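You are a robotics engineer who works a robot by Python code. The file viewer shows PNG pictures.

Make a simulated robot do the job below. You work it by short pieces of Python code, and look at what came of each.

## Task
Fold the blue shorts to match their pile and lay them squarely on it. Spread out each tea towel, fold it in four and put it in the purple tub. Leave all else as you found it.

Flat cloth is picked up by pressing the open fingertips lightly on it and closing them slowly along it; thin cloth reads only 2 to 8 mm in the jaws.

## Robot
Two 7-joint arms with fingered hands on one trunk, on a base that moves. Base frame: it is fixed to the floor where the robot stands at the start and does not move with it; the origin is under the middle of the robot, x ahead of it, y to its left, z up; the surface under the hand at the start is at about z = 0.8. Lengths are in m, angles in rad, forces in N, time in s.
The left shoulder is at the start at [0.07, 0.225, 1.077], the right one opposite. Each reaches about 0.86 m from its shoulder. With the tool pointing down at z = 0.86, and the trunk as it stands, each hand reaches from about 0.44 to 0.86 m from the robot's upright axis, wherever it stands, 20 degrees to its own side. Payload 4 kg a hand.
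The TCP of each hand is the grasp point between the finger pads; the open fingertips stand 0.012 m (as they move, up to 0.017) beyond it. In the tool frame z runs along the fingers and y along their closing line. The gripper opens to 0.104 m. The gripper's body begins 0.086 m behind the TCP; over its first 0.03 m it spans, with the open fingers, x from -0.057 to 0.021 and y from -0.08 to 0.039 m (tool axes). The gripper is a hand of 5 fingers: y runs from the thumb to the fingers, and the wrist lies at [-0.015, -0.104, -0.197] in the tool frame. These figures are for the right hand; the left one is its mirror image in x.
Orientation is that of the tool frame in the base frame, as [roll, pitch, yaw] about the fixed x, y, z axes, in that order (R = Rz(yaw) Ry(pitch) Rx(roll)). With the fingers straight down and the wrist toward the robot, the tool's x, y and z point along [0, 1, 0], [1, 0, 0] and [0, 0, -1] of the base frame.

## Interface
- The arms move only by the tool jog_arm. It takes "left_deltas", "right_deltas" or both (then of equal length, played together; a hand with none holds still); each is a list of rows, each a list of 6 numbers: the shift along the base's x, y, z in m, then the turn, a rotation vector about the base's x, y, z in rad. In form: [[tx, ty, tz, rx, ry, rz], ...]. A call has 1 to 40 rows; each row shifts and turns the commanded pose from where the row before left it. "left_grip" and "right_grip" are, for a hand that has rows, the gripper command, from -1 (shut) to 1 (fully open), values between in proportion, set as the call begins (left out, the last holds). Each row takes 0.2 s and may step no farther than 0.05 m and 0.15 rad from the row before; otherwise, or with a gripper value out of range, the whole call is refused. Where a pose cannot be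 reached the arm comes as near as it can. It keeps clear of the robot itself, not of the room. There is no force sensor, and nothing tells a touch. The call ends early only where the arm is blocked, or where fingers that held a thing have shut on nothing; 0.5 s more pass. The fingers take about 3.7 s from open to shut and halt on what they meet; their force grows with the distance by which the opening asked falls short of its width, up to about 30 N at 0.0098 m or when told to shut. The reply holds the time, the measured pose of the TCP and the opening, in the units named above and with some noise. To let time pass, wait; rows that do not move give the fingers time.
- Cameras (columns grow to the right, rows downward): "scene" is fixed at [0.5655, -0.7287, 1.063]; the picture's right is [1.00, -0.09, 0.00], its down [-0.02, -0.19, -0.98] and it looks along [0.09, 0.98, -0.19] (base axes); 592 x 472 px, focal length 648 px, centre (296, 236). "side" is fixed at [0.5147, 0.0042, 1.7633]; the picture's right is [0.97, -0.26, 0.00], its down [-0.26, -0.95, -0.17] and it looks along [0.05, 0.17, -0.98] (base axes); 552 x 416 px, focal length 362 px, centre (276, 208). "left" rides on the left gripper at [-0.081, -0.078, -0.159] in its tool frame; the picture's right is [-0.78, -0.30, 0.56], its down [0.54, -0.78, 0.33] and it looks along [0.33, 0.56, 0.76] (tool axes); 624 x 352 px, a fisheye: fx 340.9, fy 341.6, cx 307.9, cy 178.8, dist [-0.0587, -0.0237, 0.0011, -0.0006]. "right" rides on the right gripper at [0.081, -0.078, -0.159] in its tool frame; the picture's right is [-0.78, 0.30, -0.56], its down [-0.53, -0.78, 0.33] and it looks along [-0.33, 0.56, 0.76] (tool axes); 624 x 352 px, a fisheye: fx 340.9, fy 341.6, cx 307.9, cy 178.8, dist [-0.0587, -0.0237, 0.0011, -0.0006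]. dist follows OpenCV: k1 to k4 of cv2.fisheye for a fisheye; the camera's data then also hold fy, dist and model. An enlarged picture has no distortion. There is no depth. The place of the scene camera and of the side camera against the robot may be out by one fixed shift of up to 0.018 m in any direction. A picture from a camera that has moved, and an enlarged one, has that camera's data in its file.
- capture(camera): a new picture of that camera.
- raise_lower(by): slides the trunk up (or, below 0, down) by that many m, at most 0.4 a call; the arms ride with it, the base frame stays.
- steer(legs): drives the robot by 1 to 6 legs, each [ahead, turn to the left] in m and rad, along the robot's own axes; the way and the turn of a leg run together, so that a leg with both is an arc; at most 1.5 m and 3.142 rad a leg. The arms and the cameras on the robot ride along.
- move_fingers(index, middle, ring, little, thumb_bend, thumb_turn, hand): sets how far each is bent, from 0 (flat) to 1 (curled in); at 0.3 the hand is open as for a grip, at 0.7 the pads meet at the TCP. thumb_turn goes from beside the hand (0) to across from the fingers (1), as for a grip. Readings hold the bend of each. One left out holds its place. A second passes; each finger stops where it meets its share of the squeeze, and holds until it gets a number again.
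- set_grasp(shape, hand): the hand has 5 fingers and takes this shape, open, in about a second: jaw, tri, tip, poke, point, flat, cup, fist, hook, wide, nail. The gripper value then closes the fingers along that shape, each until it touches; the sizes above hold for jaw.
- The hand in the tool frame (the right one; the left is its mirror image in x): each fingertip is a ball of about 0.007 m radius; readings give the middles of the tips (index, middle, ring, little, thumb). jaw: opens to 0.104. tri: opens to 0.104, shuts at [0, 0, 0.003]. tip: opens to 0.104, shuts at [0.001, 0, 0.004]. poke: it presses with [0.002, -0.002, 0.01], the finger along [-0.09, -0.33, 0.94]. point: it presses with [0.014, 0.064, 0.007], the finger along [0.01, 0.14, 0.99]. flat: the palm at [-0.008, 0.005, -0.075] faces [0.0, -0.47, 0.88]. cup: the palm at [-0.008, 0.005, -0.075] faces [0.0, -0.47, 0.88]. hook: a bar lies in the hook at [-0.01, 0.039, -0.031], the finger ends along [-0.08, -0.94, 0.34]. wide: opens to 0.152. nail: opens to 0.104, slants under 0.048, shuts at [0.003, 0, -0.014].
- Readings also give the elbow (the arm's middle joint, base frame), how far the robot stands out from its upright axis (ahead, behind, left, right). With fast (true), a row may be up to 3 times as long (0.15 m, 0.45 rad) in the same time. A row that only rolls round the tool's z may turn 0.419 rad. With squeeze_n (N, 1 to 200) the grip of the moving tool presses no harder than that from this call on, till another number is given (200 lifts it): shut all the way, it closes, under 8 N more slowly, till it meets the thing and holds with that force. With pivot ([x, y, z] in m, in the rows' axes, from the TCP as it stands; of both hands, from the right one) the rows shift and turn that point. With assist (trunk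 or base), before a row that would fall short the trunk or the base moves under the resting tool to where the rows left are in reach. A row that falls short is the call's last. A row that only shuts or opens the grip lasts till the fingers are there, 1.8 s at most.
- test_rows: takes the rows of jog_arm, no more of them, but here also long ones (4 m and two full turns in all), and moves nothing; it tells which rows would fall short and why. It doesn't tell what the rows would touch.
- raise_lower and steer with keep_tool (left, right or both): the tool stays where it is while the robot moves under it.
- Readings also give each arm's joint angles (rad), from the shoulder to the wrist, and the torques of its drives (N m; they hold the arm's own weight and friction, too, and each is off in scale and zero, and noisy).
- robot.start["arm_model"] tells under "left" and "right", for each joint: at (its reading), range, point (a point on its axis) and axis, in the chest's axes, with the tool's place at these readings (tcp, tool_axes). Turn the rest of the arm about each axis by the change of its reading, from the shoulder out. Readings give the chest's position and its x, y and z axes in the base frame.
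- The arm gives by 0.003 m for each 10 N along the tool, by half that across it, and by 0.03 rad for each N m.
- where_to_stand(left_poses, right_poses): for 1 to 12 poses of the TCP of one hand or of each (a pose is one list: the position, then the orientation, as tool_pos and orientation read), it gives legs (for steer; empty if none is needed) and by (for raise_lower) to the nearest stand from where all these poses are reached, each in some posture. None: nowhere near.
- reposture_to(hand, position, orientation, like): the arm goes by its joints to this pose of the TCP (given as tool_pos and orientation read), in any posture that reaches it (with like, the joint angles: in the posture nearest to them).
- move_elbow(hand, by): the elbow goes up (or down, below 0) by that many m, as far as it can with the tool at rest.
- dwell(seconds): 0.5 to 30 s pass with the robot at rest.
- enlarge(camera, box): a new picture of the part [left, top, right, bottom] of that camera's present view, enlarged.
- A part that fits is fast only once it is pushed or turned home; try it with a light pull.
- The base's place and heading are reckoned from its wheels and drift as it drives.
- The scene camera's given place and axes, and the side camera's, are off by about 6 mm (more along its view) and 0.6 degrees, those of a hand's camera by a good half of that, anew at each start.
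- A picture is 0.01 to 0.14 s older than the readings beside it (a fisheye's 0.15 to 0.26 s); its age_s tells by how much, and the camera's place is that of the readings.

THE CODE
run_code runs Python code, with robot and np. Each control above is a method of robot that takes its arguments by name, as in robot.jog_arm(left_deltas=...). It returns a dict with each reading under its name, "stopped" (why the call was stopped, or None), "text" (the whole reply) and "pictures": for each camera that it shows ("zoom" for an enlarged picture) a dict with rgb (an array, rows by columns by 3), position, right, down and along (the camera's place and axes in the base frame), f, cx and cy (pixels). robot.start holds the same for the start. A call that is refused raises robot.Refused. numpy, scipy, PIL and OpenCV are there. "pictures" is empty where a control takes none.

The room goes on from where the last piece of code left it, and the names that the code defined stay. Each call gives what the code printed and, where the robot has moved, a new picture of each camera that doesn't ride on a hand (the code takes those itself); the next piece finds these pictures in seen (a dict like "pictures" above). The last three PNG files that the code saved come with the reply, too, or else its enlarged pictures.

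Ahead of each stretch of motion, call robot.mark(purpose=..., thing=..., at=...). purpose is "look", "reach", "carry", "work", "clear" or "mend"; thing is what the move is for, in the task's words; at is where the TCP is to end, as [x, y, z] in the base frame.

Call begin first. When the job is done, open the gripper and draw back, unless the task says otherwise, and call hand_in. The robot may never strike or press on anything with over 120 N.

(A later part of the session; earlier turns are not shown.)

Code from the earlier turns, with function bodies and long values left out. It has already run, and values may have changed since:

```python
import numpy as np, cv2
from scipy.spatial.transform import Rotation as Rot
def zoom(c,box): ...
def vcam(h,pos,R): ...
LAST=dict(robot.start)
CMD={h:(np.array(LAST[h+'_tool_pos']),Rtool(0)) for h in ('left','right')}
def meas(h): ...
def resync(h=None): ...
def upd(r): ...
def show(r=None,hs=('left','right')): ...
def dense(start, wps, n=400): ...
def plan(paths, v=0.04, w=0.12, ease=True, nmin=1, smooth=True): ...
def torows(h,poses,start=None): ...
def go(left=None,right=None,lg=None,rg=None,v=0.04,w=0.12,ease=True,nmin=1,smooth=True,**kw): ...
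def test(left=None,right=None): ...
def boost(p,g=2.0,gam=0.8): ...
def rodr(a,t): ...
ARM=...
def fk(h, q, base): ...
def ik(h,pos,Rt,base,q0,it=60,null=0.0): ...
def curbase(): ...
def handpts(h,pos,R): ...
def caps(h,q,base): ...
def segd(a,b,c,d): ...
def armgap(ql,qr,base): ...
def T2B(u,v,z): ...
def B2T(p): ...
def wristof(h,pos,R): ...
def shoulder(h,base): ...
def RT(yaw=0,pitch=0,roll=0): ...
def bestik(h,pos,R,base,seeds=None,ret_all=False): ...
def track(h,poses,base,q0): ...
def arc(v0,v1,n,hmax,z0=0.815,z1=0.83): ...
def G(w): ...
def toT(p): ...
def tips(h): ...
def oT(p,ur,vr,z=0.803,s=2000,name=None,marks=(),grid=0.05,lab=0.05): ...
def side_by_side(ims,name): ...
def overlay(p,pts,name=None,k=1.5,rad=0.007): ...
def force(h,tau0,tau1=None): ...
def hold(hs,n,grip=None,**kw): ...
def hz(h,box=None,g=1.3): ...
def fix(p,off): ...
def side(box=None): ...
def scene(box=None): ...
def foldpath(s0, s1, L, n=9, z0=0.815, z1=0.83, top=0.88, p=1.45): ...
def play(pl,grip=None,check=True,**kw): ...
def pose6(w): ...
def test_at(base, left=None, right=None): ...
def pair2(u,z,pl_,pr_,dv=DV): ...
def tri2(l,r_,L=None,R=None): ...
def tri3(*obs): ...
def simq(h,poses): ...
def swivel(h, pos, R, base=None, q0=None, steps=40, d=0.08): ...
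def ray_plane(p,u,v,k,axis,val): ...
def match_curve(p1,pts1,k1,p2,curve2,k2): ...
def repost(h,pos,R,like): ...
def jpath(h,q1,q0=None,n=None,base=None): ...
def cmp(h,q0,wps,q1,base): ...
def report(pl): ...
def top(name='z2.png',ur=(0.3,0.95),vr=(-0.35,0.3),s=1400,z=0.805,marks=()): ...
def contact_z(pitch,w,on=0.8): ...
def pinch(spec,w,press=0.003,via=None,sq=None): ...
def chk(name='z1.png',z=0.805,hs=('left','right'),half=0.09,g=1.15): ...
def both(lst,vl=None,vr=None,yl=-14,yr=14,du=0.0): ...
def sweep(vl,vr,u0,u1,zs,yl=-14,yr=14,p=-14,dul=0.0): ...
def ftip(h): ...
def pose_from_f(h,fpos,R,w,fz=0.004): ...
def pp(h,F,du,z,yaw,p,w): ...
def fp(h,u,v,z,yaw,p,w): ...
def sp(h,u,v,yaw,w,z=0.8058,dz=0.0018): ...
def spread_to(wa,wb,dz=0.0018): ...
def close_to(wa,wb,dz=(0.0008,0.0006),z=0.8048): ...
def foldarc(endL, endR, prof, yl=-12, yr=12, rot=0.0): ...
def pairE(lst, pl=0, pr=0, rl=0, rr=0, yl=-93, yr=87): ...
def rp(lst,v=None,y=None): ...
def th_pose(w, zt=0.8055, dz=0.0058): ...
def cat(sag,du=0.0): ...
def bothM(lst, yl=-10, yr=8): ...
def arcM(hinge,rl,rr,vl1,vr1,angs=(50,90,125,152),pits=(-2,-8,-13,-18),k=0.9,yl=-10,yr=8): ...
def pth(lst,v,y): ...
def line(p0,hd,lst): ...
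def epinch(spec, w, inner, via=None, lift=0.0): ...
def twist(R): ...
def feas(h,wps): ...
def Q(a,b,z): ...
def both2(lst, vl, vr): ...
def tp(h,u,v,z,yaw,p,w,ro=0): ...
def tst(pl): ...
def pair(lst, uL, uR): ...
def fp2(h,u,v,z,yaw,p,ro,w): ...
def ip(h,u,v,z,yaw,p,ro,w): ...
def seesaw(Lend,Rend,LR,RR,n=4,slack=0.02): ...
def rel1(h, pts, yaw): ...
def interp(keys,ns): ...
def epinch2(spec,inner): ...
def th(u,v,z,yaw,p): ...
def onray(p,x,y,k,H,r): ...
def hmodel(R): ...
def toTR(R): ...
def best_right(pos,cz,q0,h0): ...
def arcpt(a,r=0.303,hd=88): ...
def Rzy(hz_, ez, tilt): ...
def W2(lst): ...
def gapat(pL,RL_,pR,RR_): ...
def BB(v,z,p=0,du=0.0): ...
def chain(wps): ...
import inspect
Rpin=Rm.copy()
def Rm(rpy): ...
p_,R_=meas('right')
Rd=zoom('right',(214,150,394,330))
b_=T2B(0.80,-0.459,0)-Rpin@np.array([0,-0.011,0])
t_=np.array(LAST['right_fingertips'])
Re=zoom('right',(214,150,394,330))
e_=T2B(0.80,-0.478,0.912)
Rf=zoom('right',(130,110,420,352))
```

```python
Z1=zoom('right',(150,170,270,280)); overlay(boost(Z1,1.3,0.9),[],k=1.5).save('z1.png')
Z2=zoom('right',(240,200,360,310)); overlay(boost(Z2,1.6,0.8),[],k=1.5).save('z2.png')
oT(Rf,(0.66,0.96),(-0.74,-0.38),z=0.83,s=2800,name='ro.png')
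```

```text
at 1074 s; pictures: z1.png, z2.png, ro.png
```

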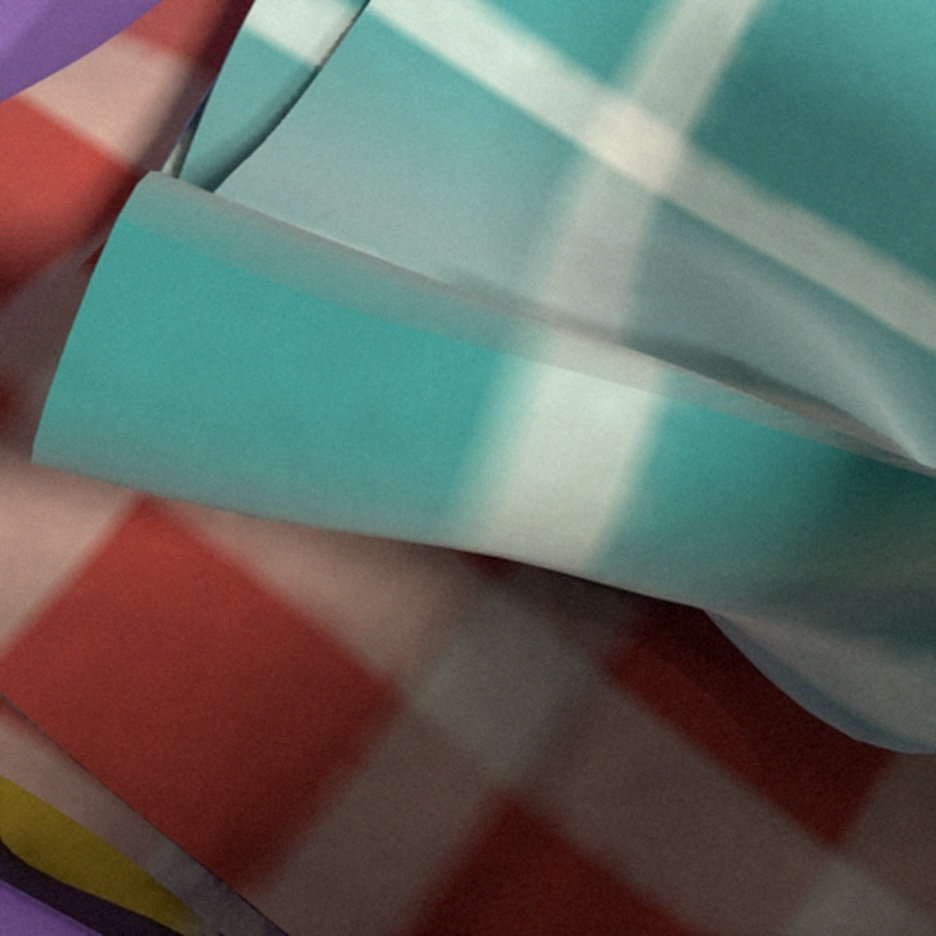

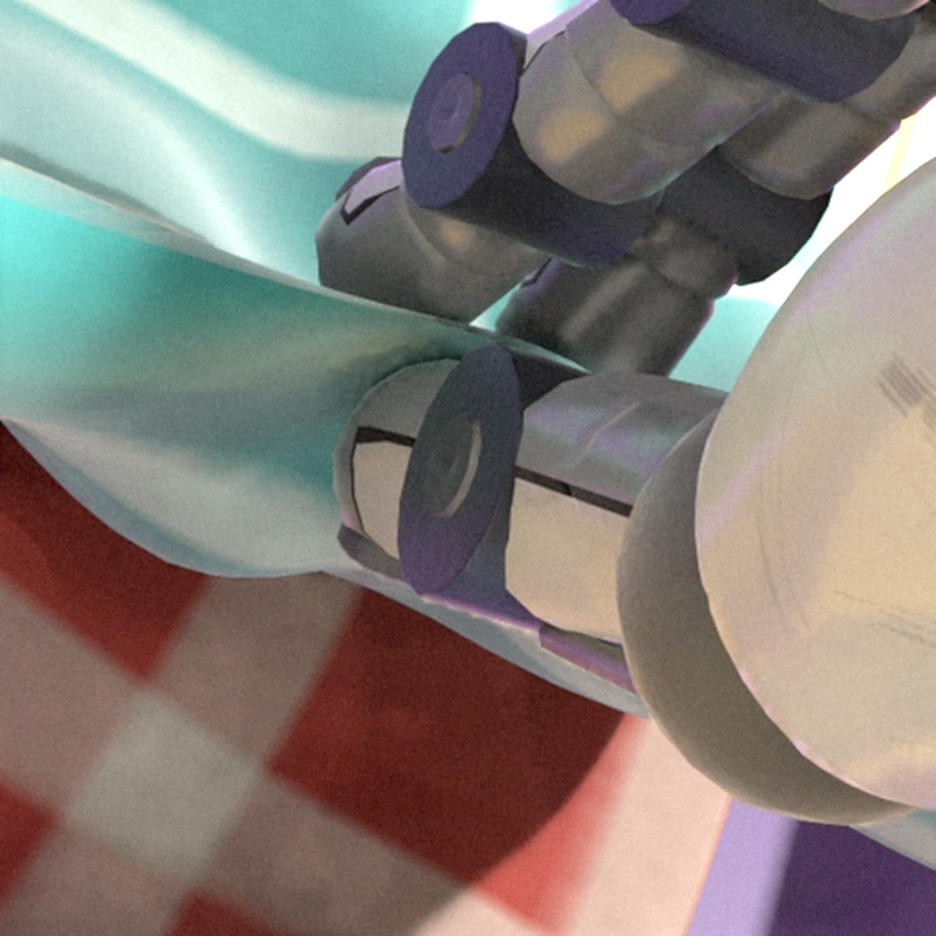

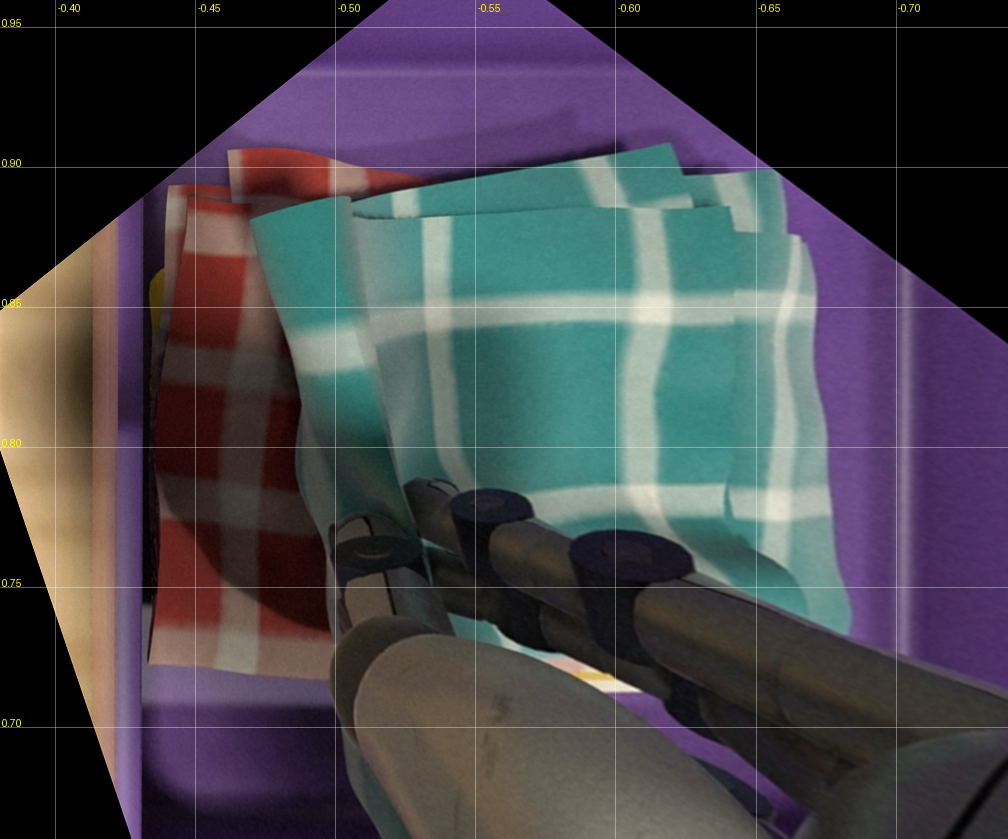

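```python
print(ARM['right']['rng'])
for yaw,ro in ((-85,4),(-85,12),(-78,8),(-85,20)):
  for pe in (30,45,55):
    pl=plan({'right':[(T2B(0.80,-0.470,0.91),RT(yaw,(6+pe)/2,(4+ro)/2)),(T2B(0.80,-0.462,0.904),RT(yaw,pe,ro))]},v=0.012,w=0.11)
    print(yaw,ro,pe,end=' '); report(pl)
```

```text
[[-1.15192  2.96706]
 [-0.40143  2.56563]
 [-2.56563  2.56563]
 [ 0.03491  2.51327]
 [-2.86234  2.86234]
 [-2.00713  2.00713]
 [-3.00197  3.00197]]
-85 4 30 right 5 rows; ikerr 0.0028 elbow end [ 0.47 -0.32  1.15] minz 1.15 max v -0.32 wrist minz 1.02 q end [ 1.17 -0.13 -2.28  0.08  1.01 -1.45  2.07] margin [1.55 0.27 0.28 0.05 1.7  0.52 0.81] max step 0.22
-85 4 45 right 8 rows; ikerr 0.029 elbow end [ 0.48 -0.34  1.15] minz 1.15 max v -0.33 wrist minz 0.99 q end [ 1.2  -0.09 -2.43  0.33  0.94 -1.65  2.26] margin [1.55 0.29 0.13 0.09 1.7  0.35 0.75] max step 0.28
-85 4 55 right 9 rows; ikerr 0.0443 elbow end [ 0.45 -0.31  1.11] minz 1.11 max v -0.31 wrist minz 0.96 q end [ 1.04 -0.2  -2.55  0.03  0.88 -1.65  2.16] margin [1.55 0.21 0.01 0.   1.71 0.35 0.8 ] max step 0.31
-85 12 30 right 6 rows; ikerr 0.0 elbow end [ 0.49 -0.39  1.19] minz 1.19 max v -0.39 wrist minz 1.02 q end [ 1.32  0.06 -2.31  0.62  0.94 -1.51  2.42] margin [1.54 0.46 0.26 0.58 1.71 0.5  0.58] max step 0.07
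-85 12 45 right 8 rows; ikerr 0.0079 elbow end [ 0.47 -0.33  1.14] minz 1.13 max v -0.32 wrist minz 0.97 q end [ 1.15 -0.1  -2.44  0.28  0.86 -1.56  2.34] margin [1.55 0.26 0.13 0.09 1.71 0.45 0.66] max step 0.27
-85 12 55 right 9 rows; ikerr 0.0274 elbow end [ 0.47 -0.33  1.13] minz 1.13 max v -0.32 wrist minz 0.95 q end [ 1.13 -0.11 -2.54  0.33  0.82 -1.67  2.38] margin [1.55 0.27 0.02 0.09 1.71 0.33 0.62] max step 0.31
-78 8 30 right 6 rows; ikerr 0.0 elbow end [ 0.49 -0.4   1.2 ] minz 1.2 max v -0.4 wrist minz 1.02 q end [ 1.36  0.11 -2.32  0.73  0.91 -1.49  2.38] margin [1.53 0.51 0.25 0.69 1.71 0.52 0.62] max step 0.06
-78 8 45 right 8 rows; ikerr 0.0002 elbow end [ 0.47 -0.35  1.15] minz 1.15 max v -0.35 wrist minz 0.97 q end [ 1.18 -0.07 -2.44  0.38  0.82 -1.54  2.33] margin [1.54 0.34 0.13 0.34 1.71 0.46 0.64] max step 0.14
-78 8 55 right 9 rows; ikerr 0.0165 elbow end [ 0.46 -0.34  1.13] minz 1.13 max v -0.34 wrist minz 0.94 q end [ 1.13 -0.1  -2.54  0.34  0.78 -1.63  2.35] margin [1.54 0.3  0.02 0.3  1.72 0.38 0.65] max step 0.21
-85 20 30 right 6 rows; ikerr 0.0 elbow end [ 0.49 -0.41  1.2 ] minz 1.2 max v -0.41 wrist minz 1.01 q end [ 1.36  0.14 -2.33  0.83  0.85 -1.5   2.63] margin [1.54 0.54 0.23 0.71 1.72 0.51 0.38] max step 0.11
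-85 20 45 right 8 rows; ikerr 0.0001 elbow end [ 0.48 -0.36  1.15] minz 1.15 max v -0.36 wrist minz 0.96 q end [ 1.21 -0.02 -2.45  0.52  0.78 -1.57  2.55] margin [1.54 0.38 0.11 0.49 1.72 0.44 0.46] max step 0.09
-85 20 55 right 10 rows; ikerr 0.0075 elbow end [ 0.43 -0.31  1.09] minz 1.09 max v -0.31 wrist minz 0.93 q end [ 0.98 -0.18 -2.55  0.03  0.72 -1.49  2.38] margin [1.54 0.22 0.01 0.   1.71 0.45 0.54] max step 0.3
at 1074 s; pictures: none, as the robot has not moved
```

```python
e_=T2B(0.80,-0.464,0.905)
robot.mark(purpose='mend',thing='teal tea towel, its folded-back closed edge',at=[float(x) for x in e_])
pl=plan({'right':[(T2B(0.80,-0.472,0.911),RT(-82,24,8)),(e_,RT(-80,42,13))]},v=0.012,w=0.11)
report(pl); print(tst(pl))
play(pl)
show(LAST)
print(np.array(LAST['right_fingertips']))
Rg=zoom('right',(130,110,420,352))
overlay(boost(Rg,1.3,0.9),[],k=1.5).save('g.png')
print(B2T(Rg['position']))
```

```text
right 8 rows; ikerr 0.0 elbow end [ 0.49 -0.37  1.17] minz 1.17 max v -0.37 wrist minz 0.98 q end [ 1.26  0.02 -2.42  0.6   0.82 -1.55  2.47] margin [1.54 0.42 0.14 0.56 1.71 0.45 0.54] max step 0.06
every row is in reach
right fingertips at the last pose, as now bent (base frame): [[0.775, -0.515, 0.905], [0.759, -0.523, 0.902], [0.74, -0.519, 0.9], [0.723, -0.517, 0.907], [0.766, -0.507, 0.895]]
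t 1076.9 stopped: None base [0.0964, -0.1605, -0.067] chest z 1.2851
  left [0.7499 0.1633 0.9591] err [-1.5 -1.1 -0.9] 0.4deg w 0.0298 q [0.979, 1.126, -1.285, 1.614, 0.674, -0.552, 0.815] elb [0.335, 0.34, 1.201]
  right [ 0.7662 -0.5116  0.9049] err [-4.   0.4 -0.1] 0.3deg w 0.0 q [1.196, 0.089, -2.103, 0.635, 0.499, -1.635, 2.405] elb [0.454, -0.421, 1.155]
[[ 0.0082  0.0032  0.0037]
 [-0.0094  0.006   0.006 ]
 [-0.0275  0.0006 -0.0004]
 [-0.0423  0.0024 -0.0118]
 [-0.0013 -0.0095  0.0043]]
[ 0.80833003 -0.28538493  0.9812    ]
at 1077 s; pictures: scene, side, g.png
```

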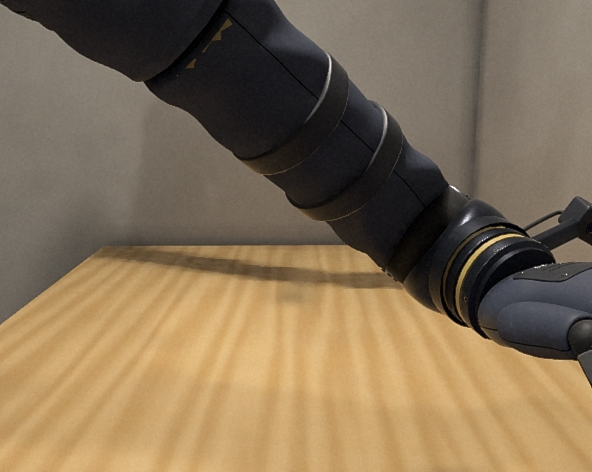

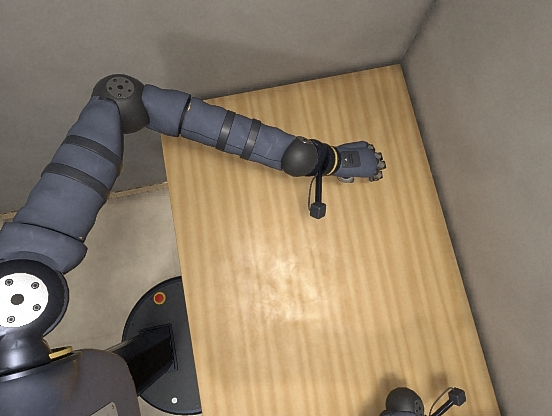

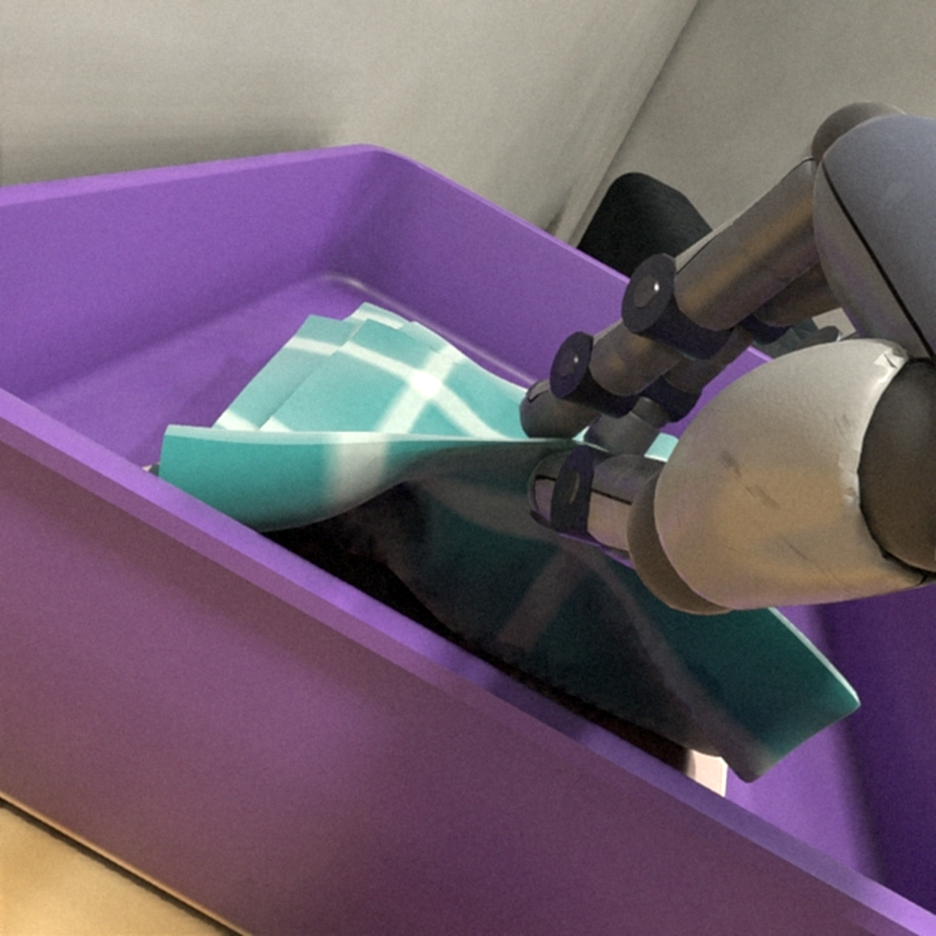

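```python
Z1=zoom('right',(160,180,300,320)); overlay(boost(Z1,1.8,0.7),[],k=1.5).save('z1.png')
Z2=zoom('right',(280,222,410,352)); overlay(boost(Z2,2.5,0.6),[],k=1.5).save('z2.png')
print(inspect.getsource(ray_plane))
for nm,(x,y) in {'far tip':(167,427),'far low':(158,475),'near tip':(858,703),'near fold':(750,780),'far stripe tip':(358,436),'far stripe fold':(355,505)}.items():
    for u in ((0.875,0.885) if nm.startswith('far t') or nm=='far low' else (0.845,) if 'stripe' in nm else (0.71,0.72)):
        print(nm,u,ray_plane(toT(Rg),x/1.5,y/1.5,0,u).round(3))
```

```text
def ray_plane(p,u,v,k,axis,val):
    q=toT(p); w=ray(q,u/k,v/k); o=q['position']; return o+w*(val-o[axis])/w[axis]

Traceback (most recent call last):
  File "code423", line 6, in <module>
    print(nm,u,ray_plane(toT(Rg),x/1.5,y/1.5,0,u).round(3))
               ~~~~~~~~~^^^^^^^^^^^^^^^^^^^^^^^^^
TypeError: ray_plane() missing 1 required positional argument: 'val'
at 1078 s; pictures: z1.png, z2.png
```

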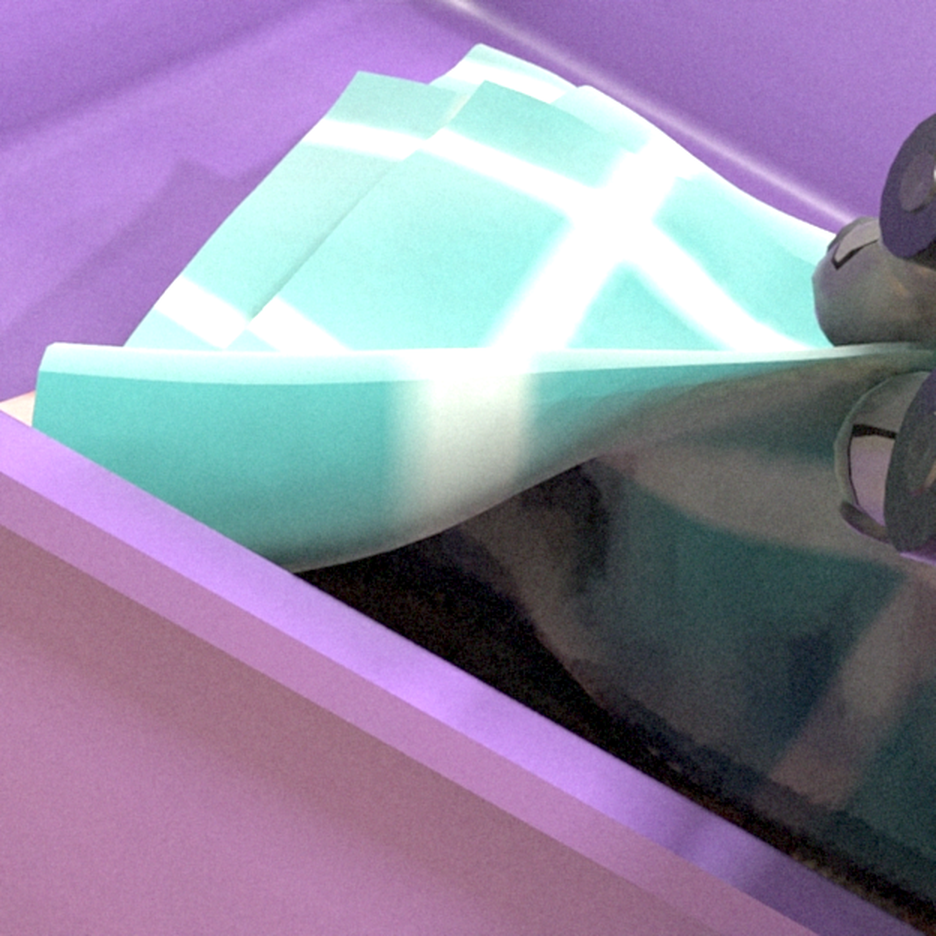

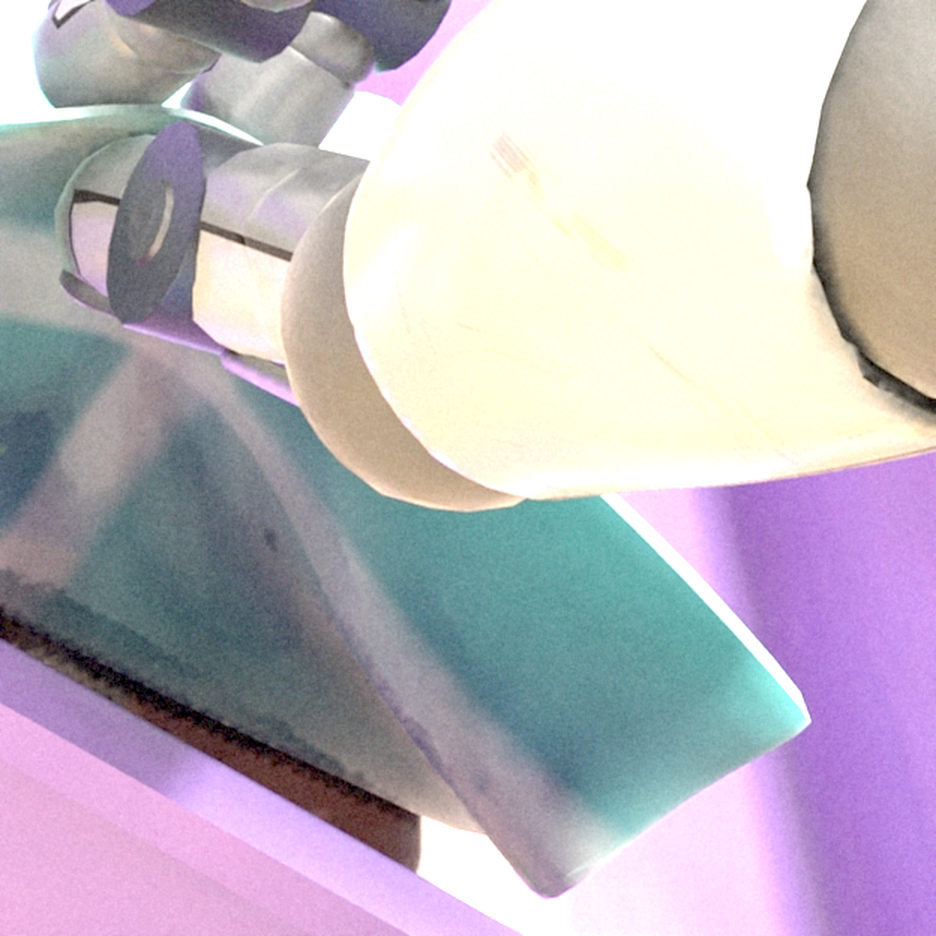

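```python
for nm,(x,y),us in [('far tip',(167,427),(0.875,0.885)),('far low',(158,475),(0.875,0.885)),('far stripe tip',(358,436),(0.843,)),('far stripe fold',(345,510),(0.843,)),('near tip',(858,703),(0.71,0.72,0.73)),('near fold',(750,780),(0.71,0.72,0.73))]:
    for u in us: print(nm,ray_plane(Rg,x,y,1.5,0,u).round(3))
print('before')
for nm,(x,y),us in [('far tip',(198,285),(0.875,0.885)),('far fold',(146,397),(0.875,0.885)),('near tip',(853,632),(0.71,0.72,0.73))]:
    for u in us: print(nm,ray_plane(Rf,x,y,1.5,0,u).round(3))
print('far tip if unmoved',tri3((Rf,198,285,1.5),(Rg,167,427,1.5)))
print('corner A',tri3((Rf,343,33,1.5),(Rg,311,314,1.5)),'crossing',tri3((Rf,471,142,1.5),(Rg,427,383,1.5)))
```

```text
far tip [ 0.875 -0.447  0.869]
far tip [ 0.885 -0.471  0.853]
far low [ 0.875 -0.453  0.854]
far low [ 0.885 -0.478  0.834]
far stripe tip [ 0.843 -0.474  0.874]
far stripe fold [ 0.843 -0.508  0.832]
near tip [ 0.71  -0.472  0.878]
near tip [ 0.72  -0.453  0.889]
near tip [ 0.73  -0.434  0.899]
near fold [ 0.71  -0.494  0.831]
near fold [ 0.72  -0.472  0.846]
near fold [ 0.73  -0.451  0.861]
before
far tip [ 0.875 -0.446  0.939]
far tip [ 0.885 -0.486  0.863]
far fold [ 0.875 -0.446  0.891]
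far fold [ 0.885 -0.486  0.787]
near tip [ 0.71  -0.479  0.906]
near tip [ 0.72  -0.473  0.917]
near tip [ 0.73  -0.466  0.928]
far tip if unmoved (array([ 0.892, -0.499,  0.835]), array([0.004, 0.004]))
corner A (array([ 0.909, -0.619,  0.83 ]), array([0.0003, 0.0003])) crossing (array([ 0.851, -0.609,  0.833]), array([0.0014, 0.0014]))
at 1078 s; pictures: none, as the robot has not moved
```

```python
e_=T2B(0.80,-0.455,0.893)
robot.mark(purpose='mend',thing='teal tea towel, its folded-back closed edge',at=[float(x) for x in e_])
pl=plan({'right':[(e_,RT(-80,44,13))]},v=0.006,w=0.11)
report(pl); print(tst(pl))
play(pl)
show(LAST)
print(np.array(LAST['right_fingertips']))
Rh=zoom('right',(130,110,420,352))
overlay(boost(Rh,1.5,0.8),[],k=1.5).save('h.png')
print(B2T(Rh['position']))
```

```text
right 4 rows; ikerr 0.0002 elbow end [ 0.47 -0.36  1.13] minz 1.13 max v -0.36 wrist minz 0.96 q end [ 1.12 -0.02 -2.12  0.41  0.49 -1.56  2.36] margin [1.79 0.38 0.45 0.37 2.36 0.4  0.62] max step 0.07
every row is in reach
right fingertips at the last pose, as now bent (base frame): [[0.776, -0.506, 0.893], [0.76, -0.514, 0.891], [0.74, -0.51, 0.888], [0.724, -0.508, 0.895], [0.767, -0.499, 0.882]]
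t 1079.2 stopped: None base [0.0964, -0.1605, -0.067] chest z 1.2851
  left [0.7499 0.1634 0.959 ] err [-1.5 -1.  -1. ] 0.3deg w 0.0298 q [0.979, 1.126, -1.285, 1.614, 0.674, -0.552, 0.815] elb [0.335, 0.34, 1.201]
  right [ 0.7668 -0.5025  0.8918] err [-3.9  0.5 -1.2] 0.2deg w 0.0 q [1.127, -0.002, -2.114, 0.457, 0.482, -1.59, 2.381] elb [0.446, -0.391, 1.134]
[[ 0.0082  0.0032  0.0037]
 [-0.0094  0.006   0.006 ]
 [-0.0275  0.0006 -0.0004]
 [-0.0423  0.0024 -0.0118]
 [-0.0013 -0.0095  0.0043]]
[ 0.8084509 -0.2742568  0.9625   ]
at 1079 s; pictures: scene, side, h.png
```

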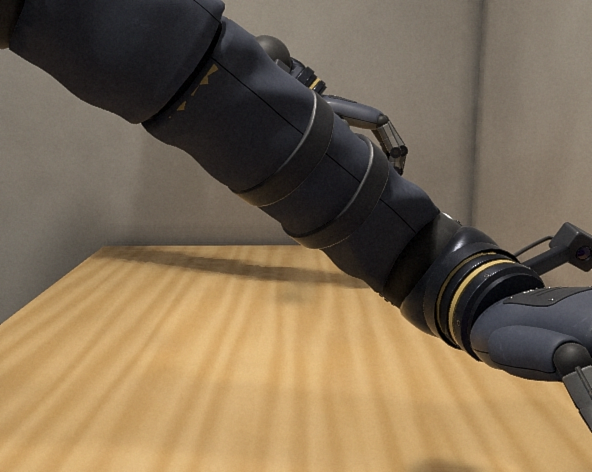

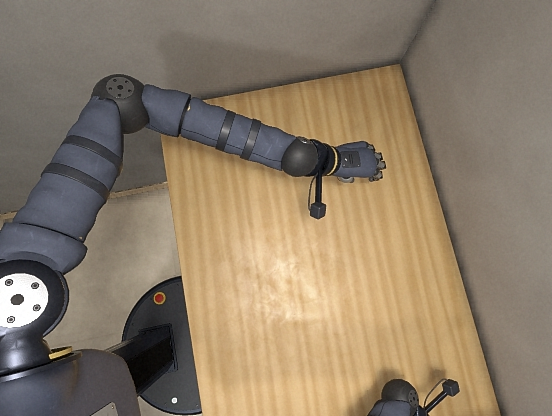

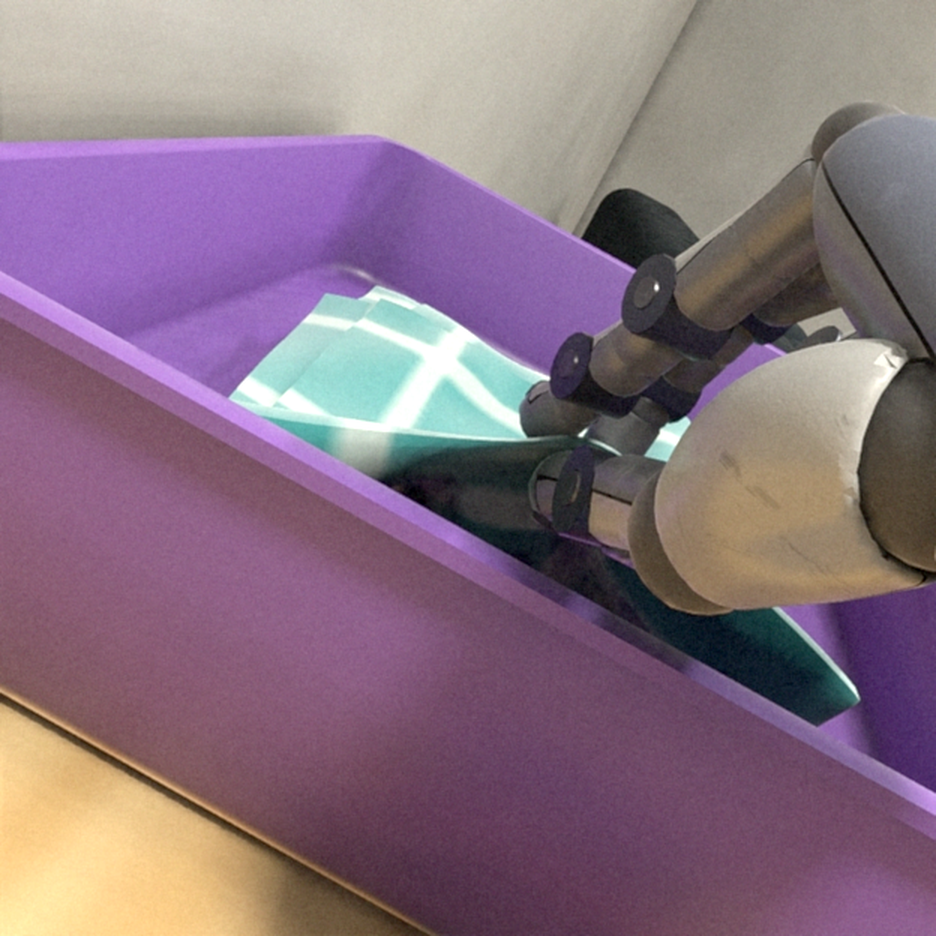

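```python
p0,R0_=CMD['right']
p1=p0+R0_@np.array([0,0.009,0])
e_=T2B(0.785,-0.452,0.945)
robot.mark(purpose='clear',thing='teal tea towel',at=[float(x) for x in e_])
rows=[(p0,R0_)]+[(p0+(p1-p0)*f,R0_) for f in (0.2,0.5,0.8,1.0)]
sv=CMD['right']; CMD['right']=(p1,R0_)
pl2=plan({'right':[(p1+R0_@np.array([0,0.002,-0.022]),RT(-80,40,13)),(e_,RT(-80,2,14))]},v=0.02,w=0.12)
CMD['right']=sv
pl={'right':rows+pl2['right']}
report(pl); print(tst(pl))
play(pl,{'right':G(0.022)})
show(LAST)
Ri=zoom('right',(130,110,420,352))
overlay(boost(Ri,1.3,0.9),[],k=1.5).save('i.png')
oT(Ri,(0.66,0.96),(-0.74,-0.38),z=0.835,s=2800,name='ro.png')
print(B2T(Ri['position']))
```

```text
right 13 rows; ikerr 0.0002 elbow end [ 0.47 -0.53  1.23] minz 1.13 max v -0.36 wrist minz 0.96 q end [ 1.39  0.52 -1.78  1.19  0.83 -1.47  2.33] margin [1.57 0.38 0.45 0.37 2.03 0.33 0.58] max step 0.2
every row is in reach
right fingertips at the last pose, as now bent (base frame): [[0.761, -0.501, 0.943], [0.745, -0.506, 0.936], [0.725, -0.502, 0.938], [0.709, -0.506, 0.946], [0.751, -0.489, 0.94]]
t 1083.0 stopped: None base [0.0964, -0.1605, -0.067] chest z 1.2854
  left [0.7498 0.1635 0.959 ] err [-1.6 -0.9 -1. ] 0.3deg w 0.0298 q [0.979, 1.126, -1.285, 1.613, 0.674, -0.552, 0.815] elb [0.335, 0.34, 1.201]
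  right [ 0.752  -0.4992  0.9444] err [-3.9 -0.1 -0.6] 0.4deg w 0.0248 q [1.382, 0.525, -1.754, 1.208, 0.819, -1.485, 2.33] elb [0.431, -0.556, 1.227]
[ 0.80727211 -0.36309446  1.1155    ]
at 1083 s; pictures: scene, side, i.png, ro.png
```

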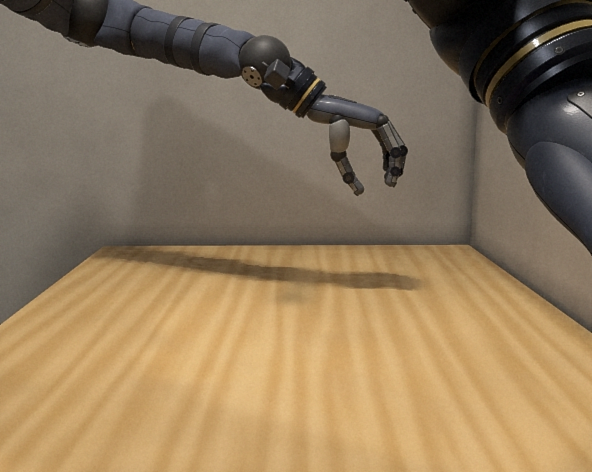

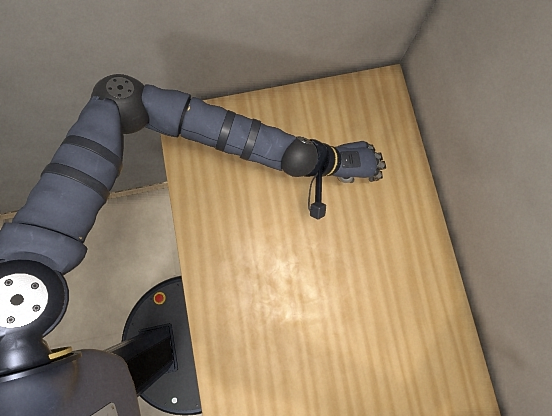

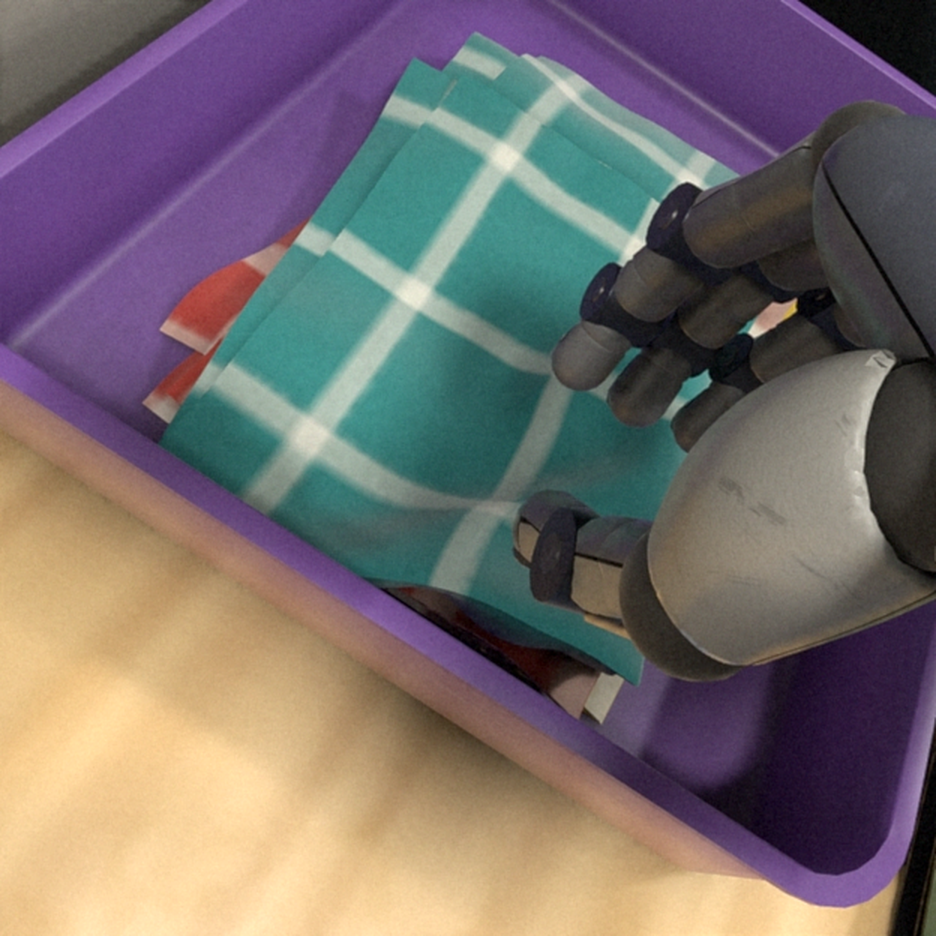

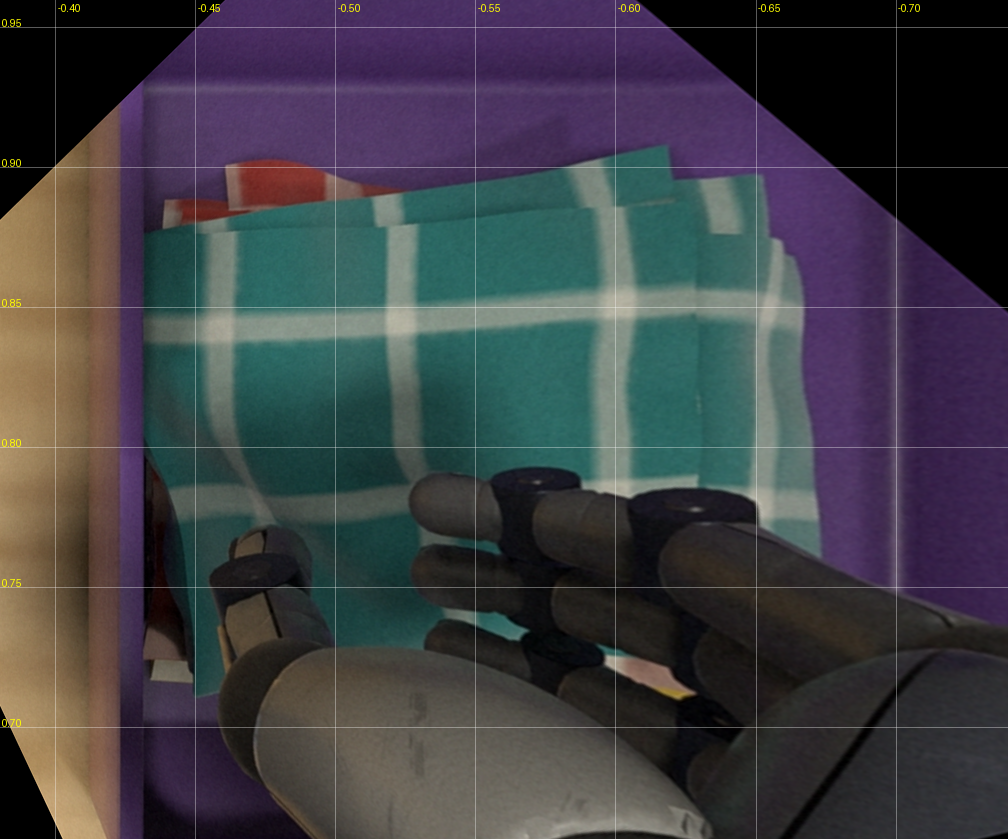

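```python
Z1=zoom('right',(220,232,360,352)); overlay(boost(Z1,2.2,0.7),[],k=1.5).save('z1.png')
for nm,(x,y),us in [('near corner',(640,683),(0.715,0.72,0.725,0.73)),('stripe end',(450,590),(0.778,0.782))]:
    for u in us: print(nm,ray_plane(Ri,x,y,1.5,0,u).round(3))
```

```text
near corner [ 0.715 -0.447  0.847]
near corner [ 0.72  -0.442  0.862]
near corner [ 0.725 -0.438  0.876]
near corner [ 0.73  -0.433  0.891]
stripe end [ 0.778 -0.444  0.828]
stripe end [ 0.782 -0.433  0.867]
at 1083 s; pictures: z1.png
```

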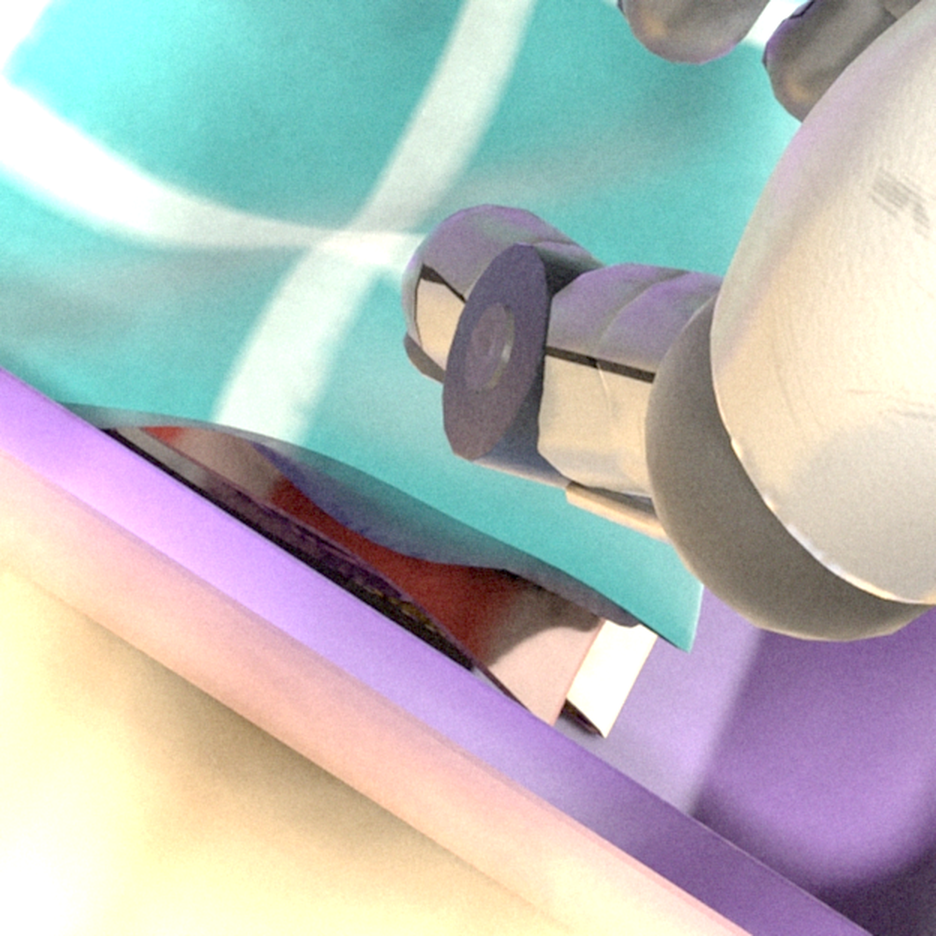

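```python
e_=T2B(0.772,-0.470,0.908)
robot.mark(purpose='mend',thing='teal tea towel, the raised part of its closed edge',at=[float(x) for x in T2B(0.772,-0.470,0.848)])
pl=plan({'right':[(e_,RT(-82,-4,4))]},v=0.02,w=0.1)
report(pl); print(tst(pl))
play(pl)
show(LAST)
Rj=zoom('right',(130,110,420,352))
overlay(boost(Rj,1.3,0.9),[],k=1.5).save('j.png')
print(B2T(Rj['position']))
```

```text
right 4 rows; ikerr 0.0003 elbow end [ 0.47 -0.52  1.21] minz 1.21 max v -0.52 wrist minz 1.11 q end [ 1.33  0.48 -1.72  0.99  0.97 -1.45  2.12] margin [1.59 0.88 0.82 0.96 1.89 0.54 0.72] max step 0.07
every row is in reach
right fingertips at the last pose, as now bent (base frame): [[0.745, -0.533, 0.904], [0.729, -0.534, 0.902], [0.712, -0.537, 0.904], [0.696, -0.54, 0.915], [0.737, -0.497, 0.906]]
t 1084.2 stopped: None base [0.0964, -0.1605, -0.067] chest z 1.2854
  left [0.7499 0.1635 0.9589] err [-1.5 -0.9 -1.1] 0.3deg w 0.0298 q [0.979, 1.126, -1.285, 1.613, 0.672, -0.552, 0.815] elb [0.335, 0.34, 1.201]
  right [ 0.7381 -0.5161  0.9071] err [-3.8  0.2 -0.9] 0.3deg w 0.0248 q [1.326, 0.489, -1.705, 1.009, 0.962, -1.461, 2.126] elb [0.434, -0.546, 1.21]
[ 0.82874424 -0.39474265  1.0762    ]
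at 1084 s; pictures: scene, side, j.png
```

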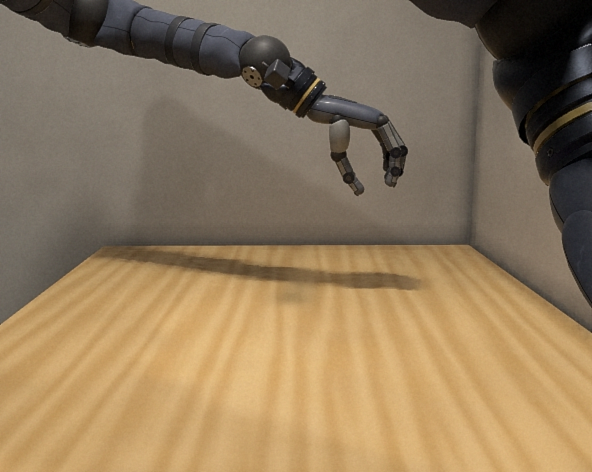

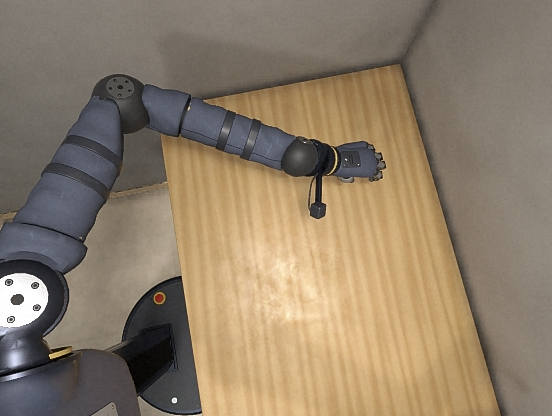

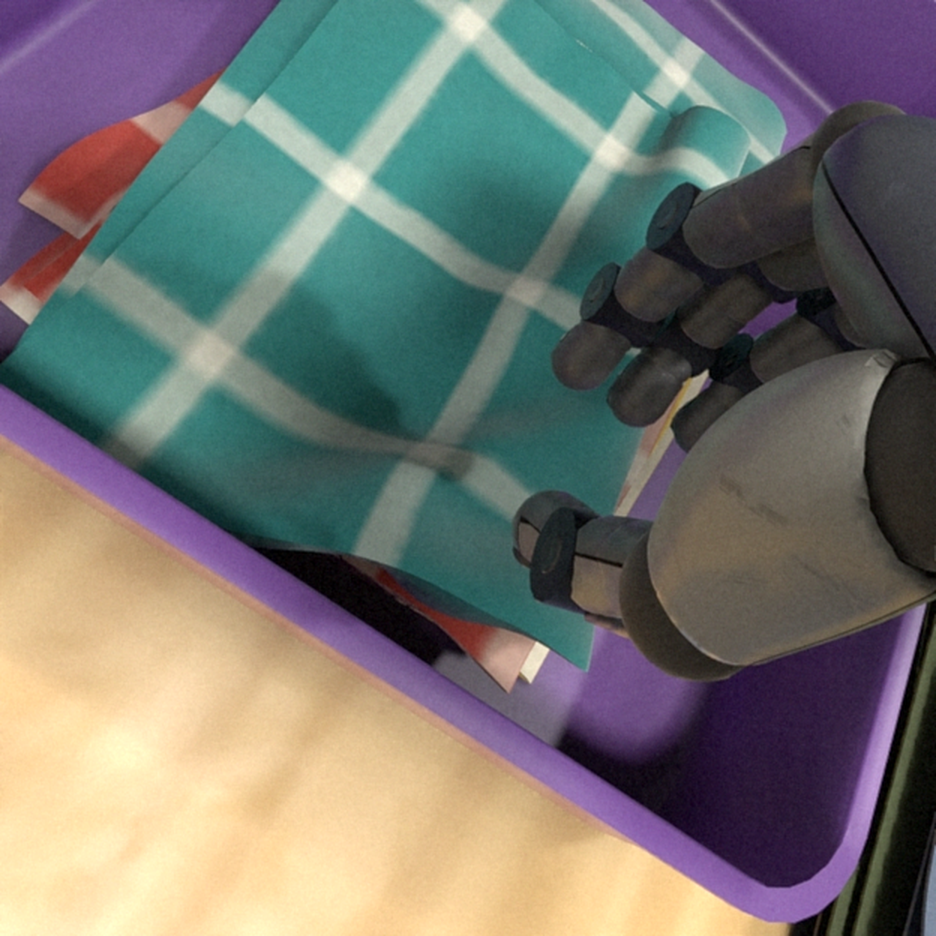

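```python
k=1.5
for nm,a1,a2 in [('near corner',(640,683),(588,670)),('stripe end',(448,590),(376,561)),('crossing near 1',(492,510),(426,453)),('crossing far 1',(307,437),(209,355)),('crossing far 2',(413,293),(343,182)),('crossing far 3',(505,157),(467,24)),('crossing near2',(562,372),(527,290)),('red corner',(605,723),(529,683))]:
    print(nm,tri3((Ri,*a1,k),(Rj,*a2,k)))
oT(Rj,(0.66,0.96),(-0.74,-0.38),z=0.835,s=2800,name='ro.png')
```

```text
near corner (array([ 0.718, -0.444,  0.855]), array([0.0006, 0.0006]))
stripe end (array([ 0.781, -0.437,  0.851]), array([0.0003, 0.0003]))
crossing near 1 (array([ 0.779, -0.477,  0.819]), array([0.0005, 0.0005]))
crossing far 1 (array([ 0.846, -0.466,  0.811]), array([0.0002, 0.0002]))
crossing far 2 (array([ 0.852, -0.549,  0.789]), array([0.0004, 0.0004]))
crossing far 3 (array([ 0.854, -0.616,  0.818]), array([0.0006, 0.0006]))
crossing near2 (array([ 0.784, -0.533,  0.833]), array([0.0015, 0.0015]))
red corner (array([ 0.703, -0.445,  0.791]), array([0.0013, 0.0013]))
at 1084 s; pictures: ro.png
```

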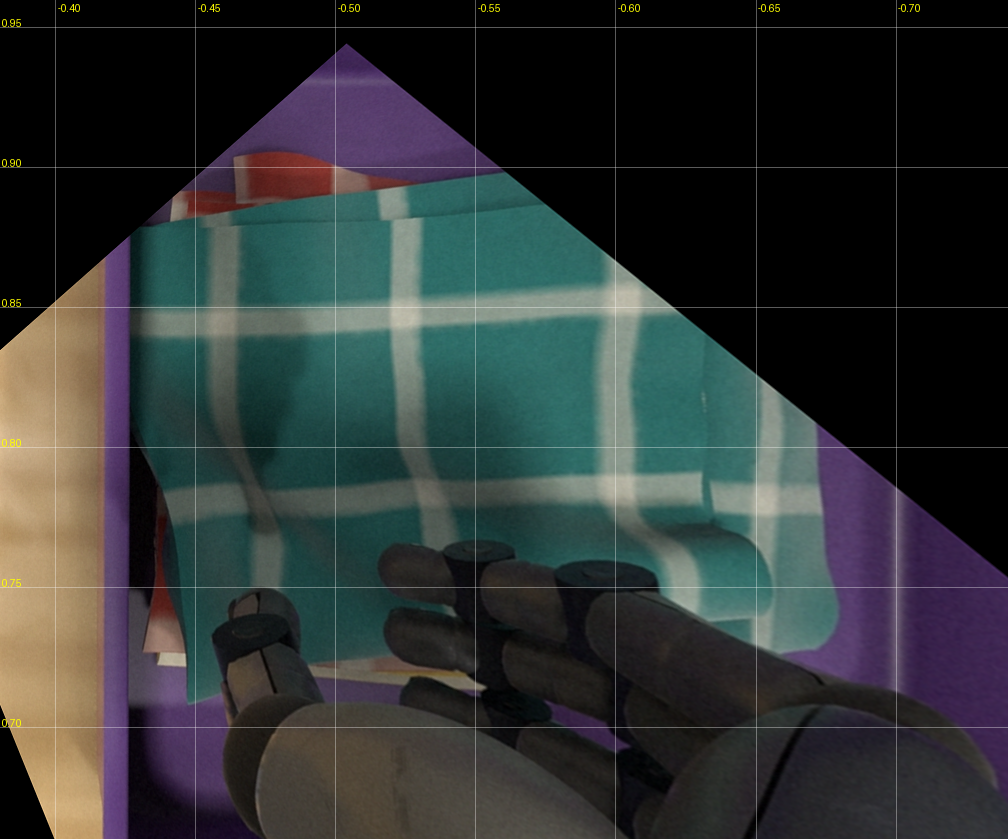

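```python
d_=T2B(0.772,-0.469,0.843)
robot.mark(purpose='mend',thing='teal tea towel, the raised part of its closed edge',at=[float(x) for x in d_])
pl=plan({'right':[(T2B(0.772,-0.471,0.87),RT(-82,-1,4)),(d_,RT(-82,2,3))]},v=0.018,w=0.1)
report(pl); print(tst(pl))
play(pl)
show(LAST); print(np.array(LAST['right_fingertips']))
Rk=zoom('right',(130,110,420,352))
overlay(boost(Rk,1.3,0.9),[],k=1.5).save('k.png')
```

```text
right 5 rows; ikerr 0.0002 elbow end [ 0.47 -0.47  1.17] minz 1.17 max v -0.47 wrist minz 1.04 q end [ 1.22  0.33 -1.77  0.76  0.89 -1.37  2.13] margin [1.65 0.73 0.8  0.72 1.91 0.57 0.86] max step 0.08
every row is in reach
right fingertips at the last pose, as now bent (base frame): [[0.746, -0.533, 0.841], [0.729, -0.534, 0.839], [0.713, -0.536, 0.842], [0.696, -0.538, 0.853], [0.737, -0.496, 0.839]]
t 1085.6 stopped: None base [0.0964, -0.1605, -0.067] chest z 1.2844
  left [0.7497 0.1633 0.9592] err [-1.7 -1.1 -0.8] 0.4deg w 0.0298 q [0.981, 1.126, -1.285, 1.614, 0.675, -0.553, 0.813] elb [0.335, 0.34, 1.201]
  right [ 0.7381 -0.515   0.8419] err [-3.8  0.3 -1.1] 0.2deg w 0.0216 q [1.223, 0.34, -1.78, 0.784, 0.895, -1.379, 2.15] elb [0.443, -0.5, 1.172]
[[ 0.0064  0.0166  0.0037]
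 [-0.011   0.0174  0.0044]
 [-0.027   0.0137 -0.0002]
 [-0.0426  0.0166 -0.0117]
 [ 0.0012 -0.0152  0.0017]]
at 1086 s; pictures: scene, side, k.png
```

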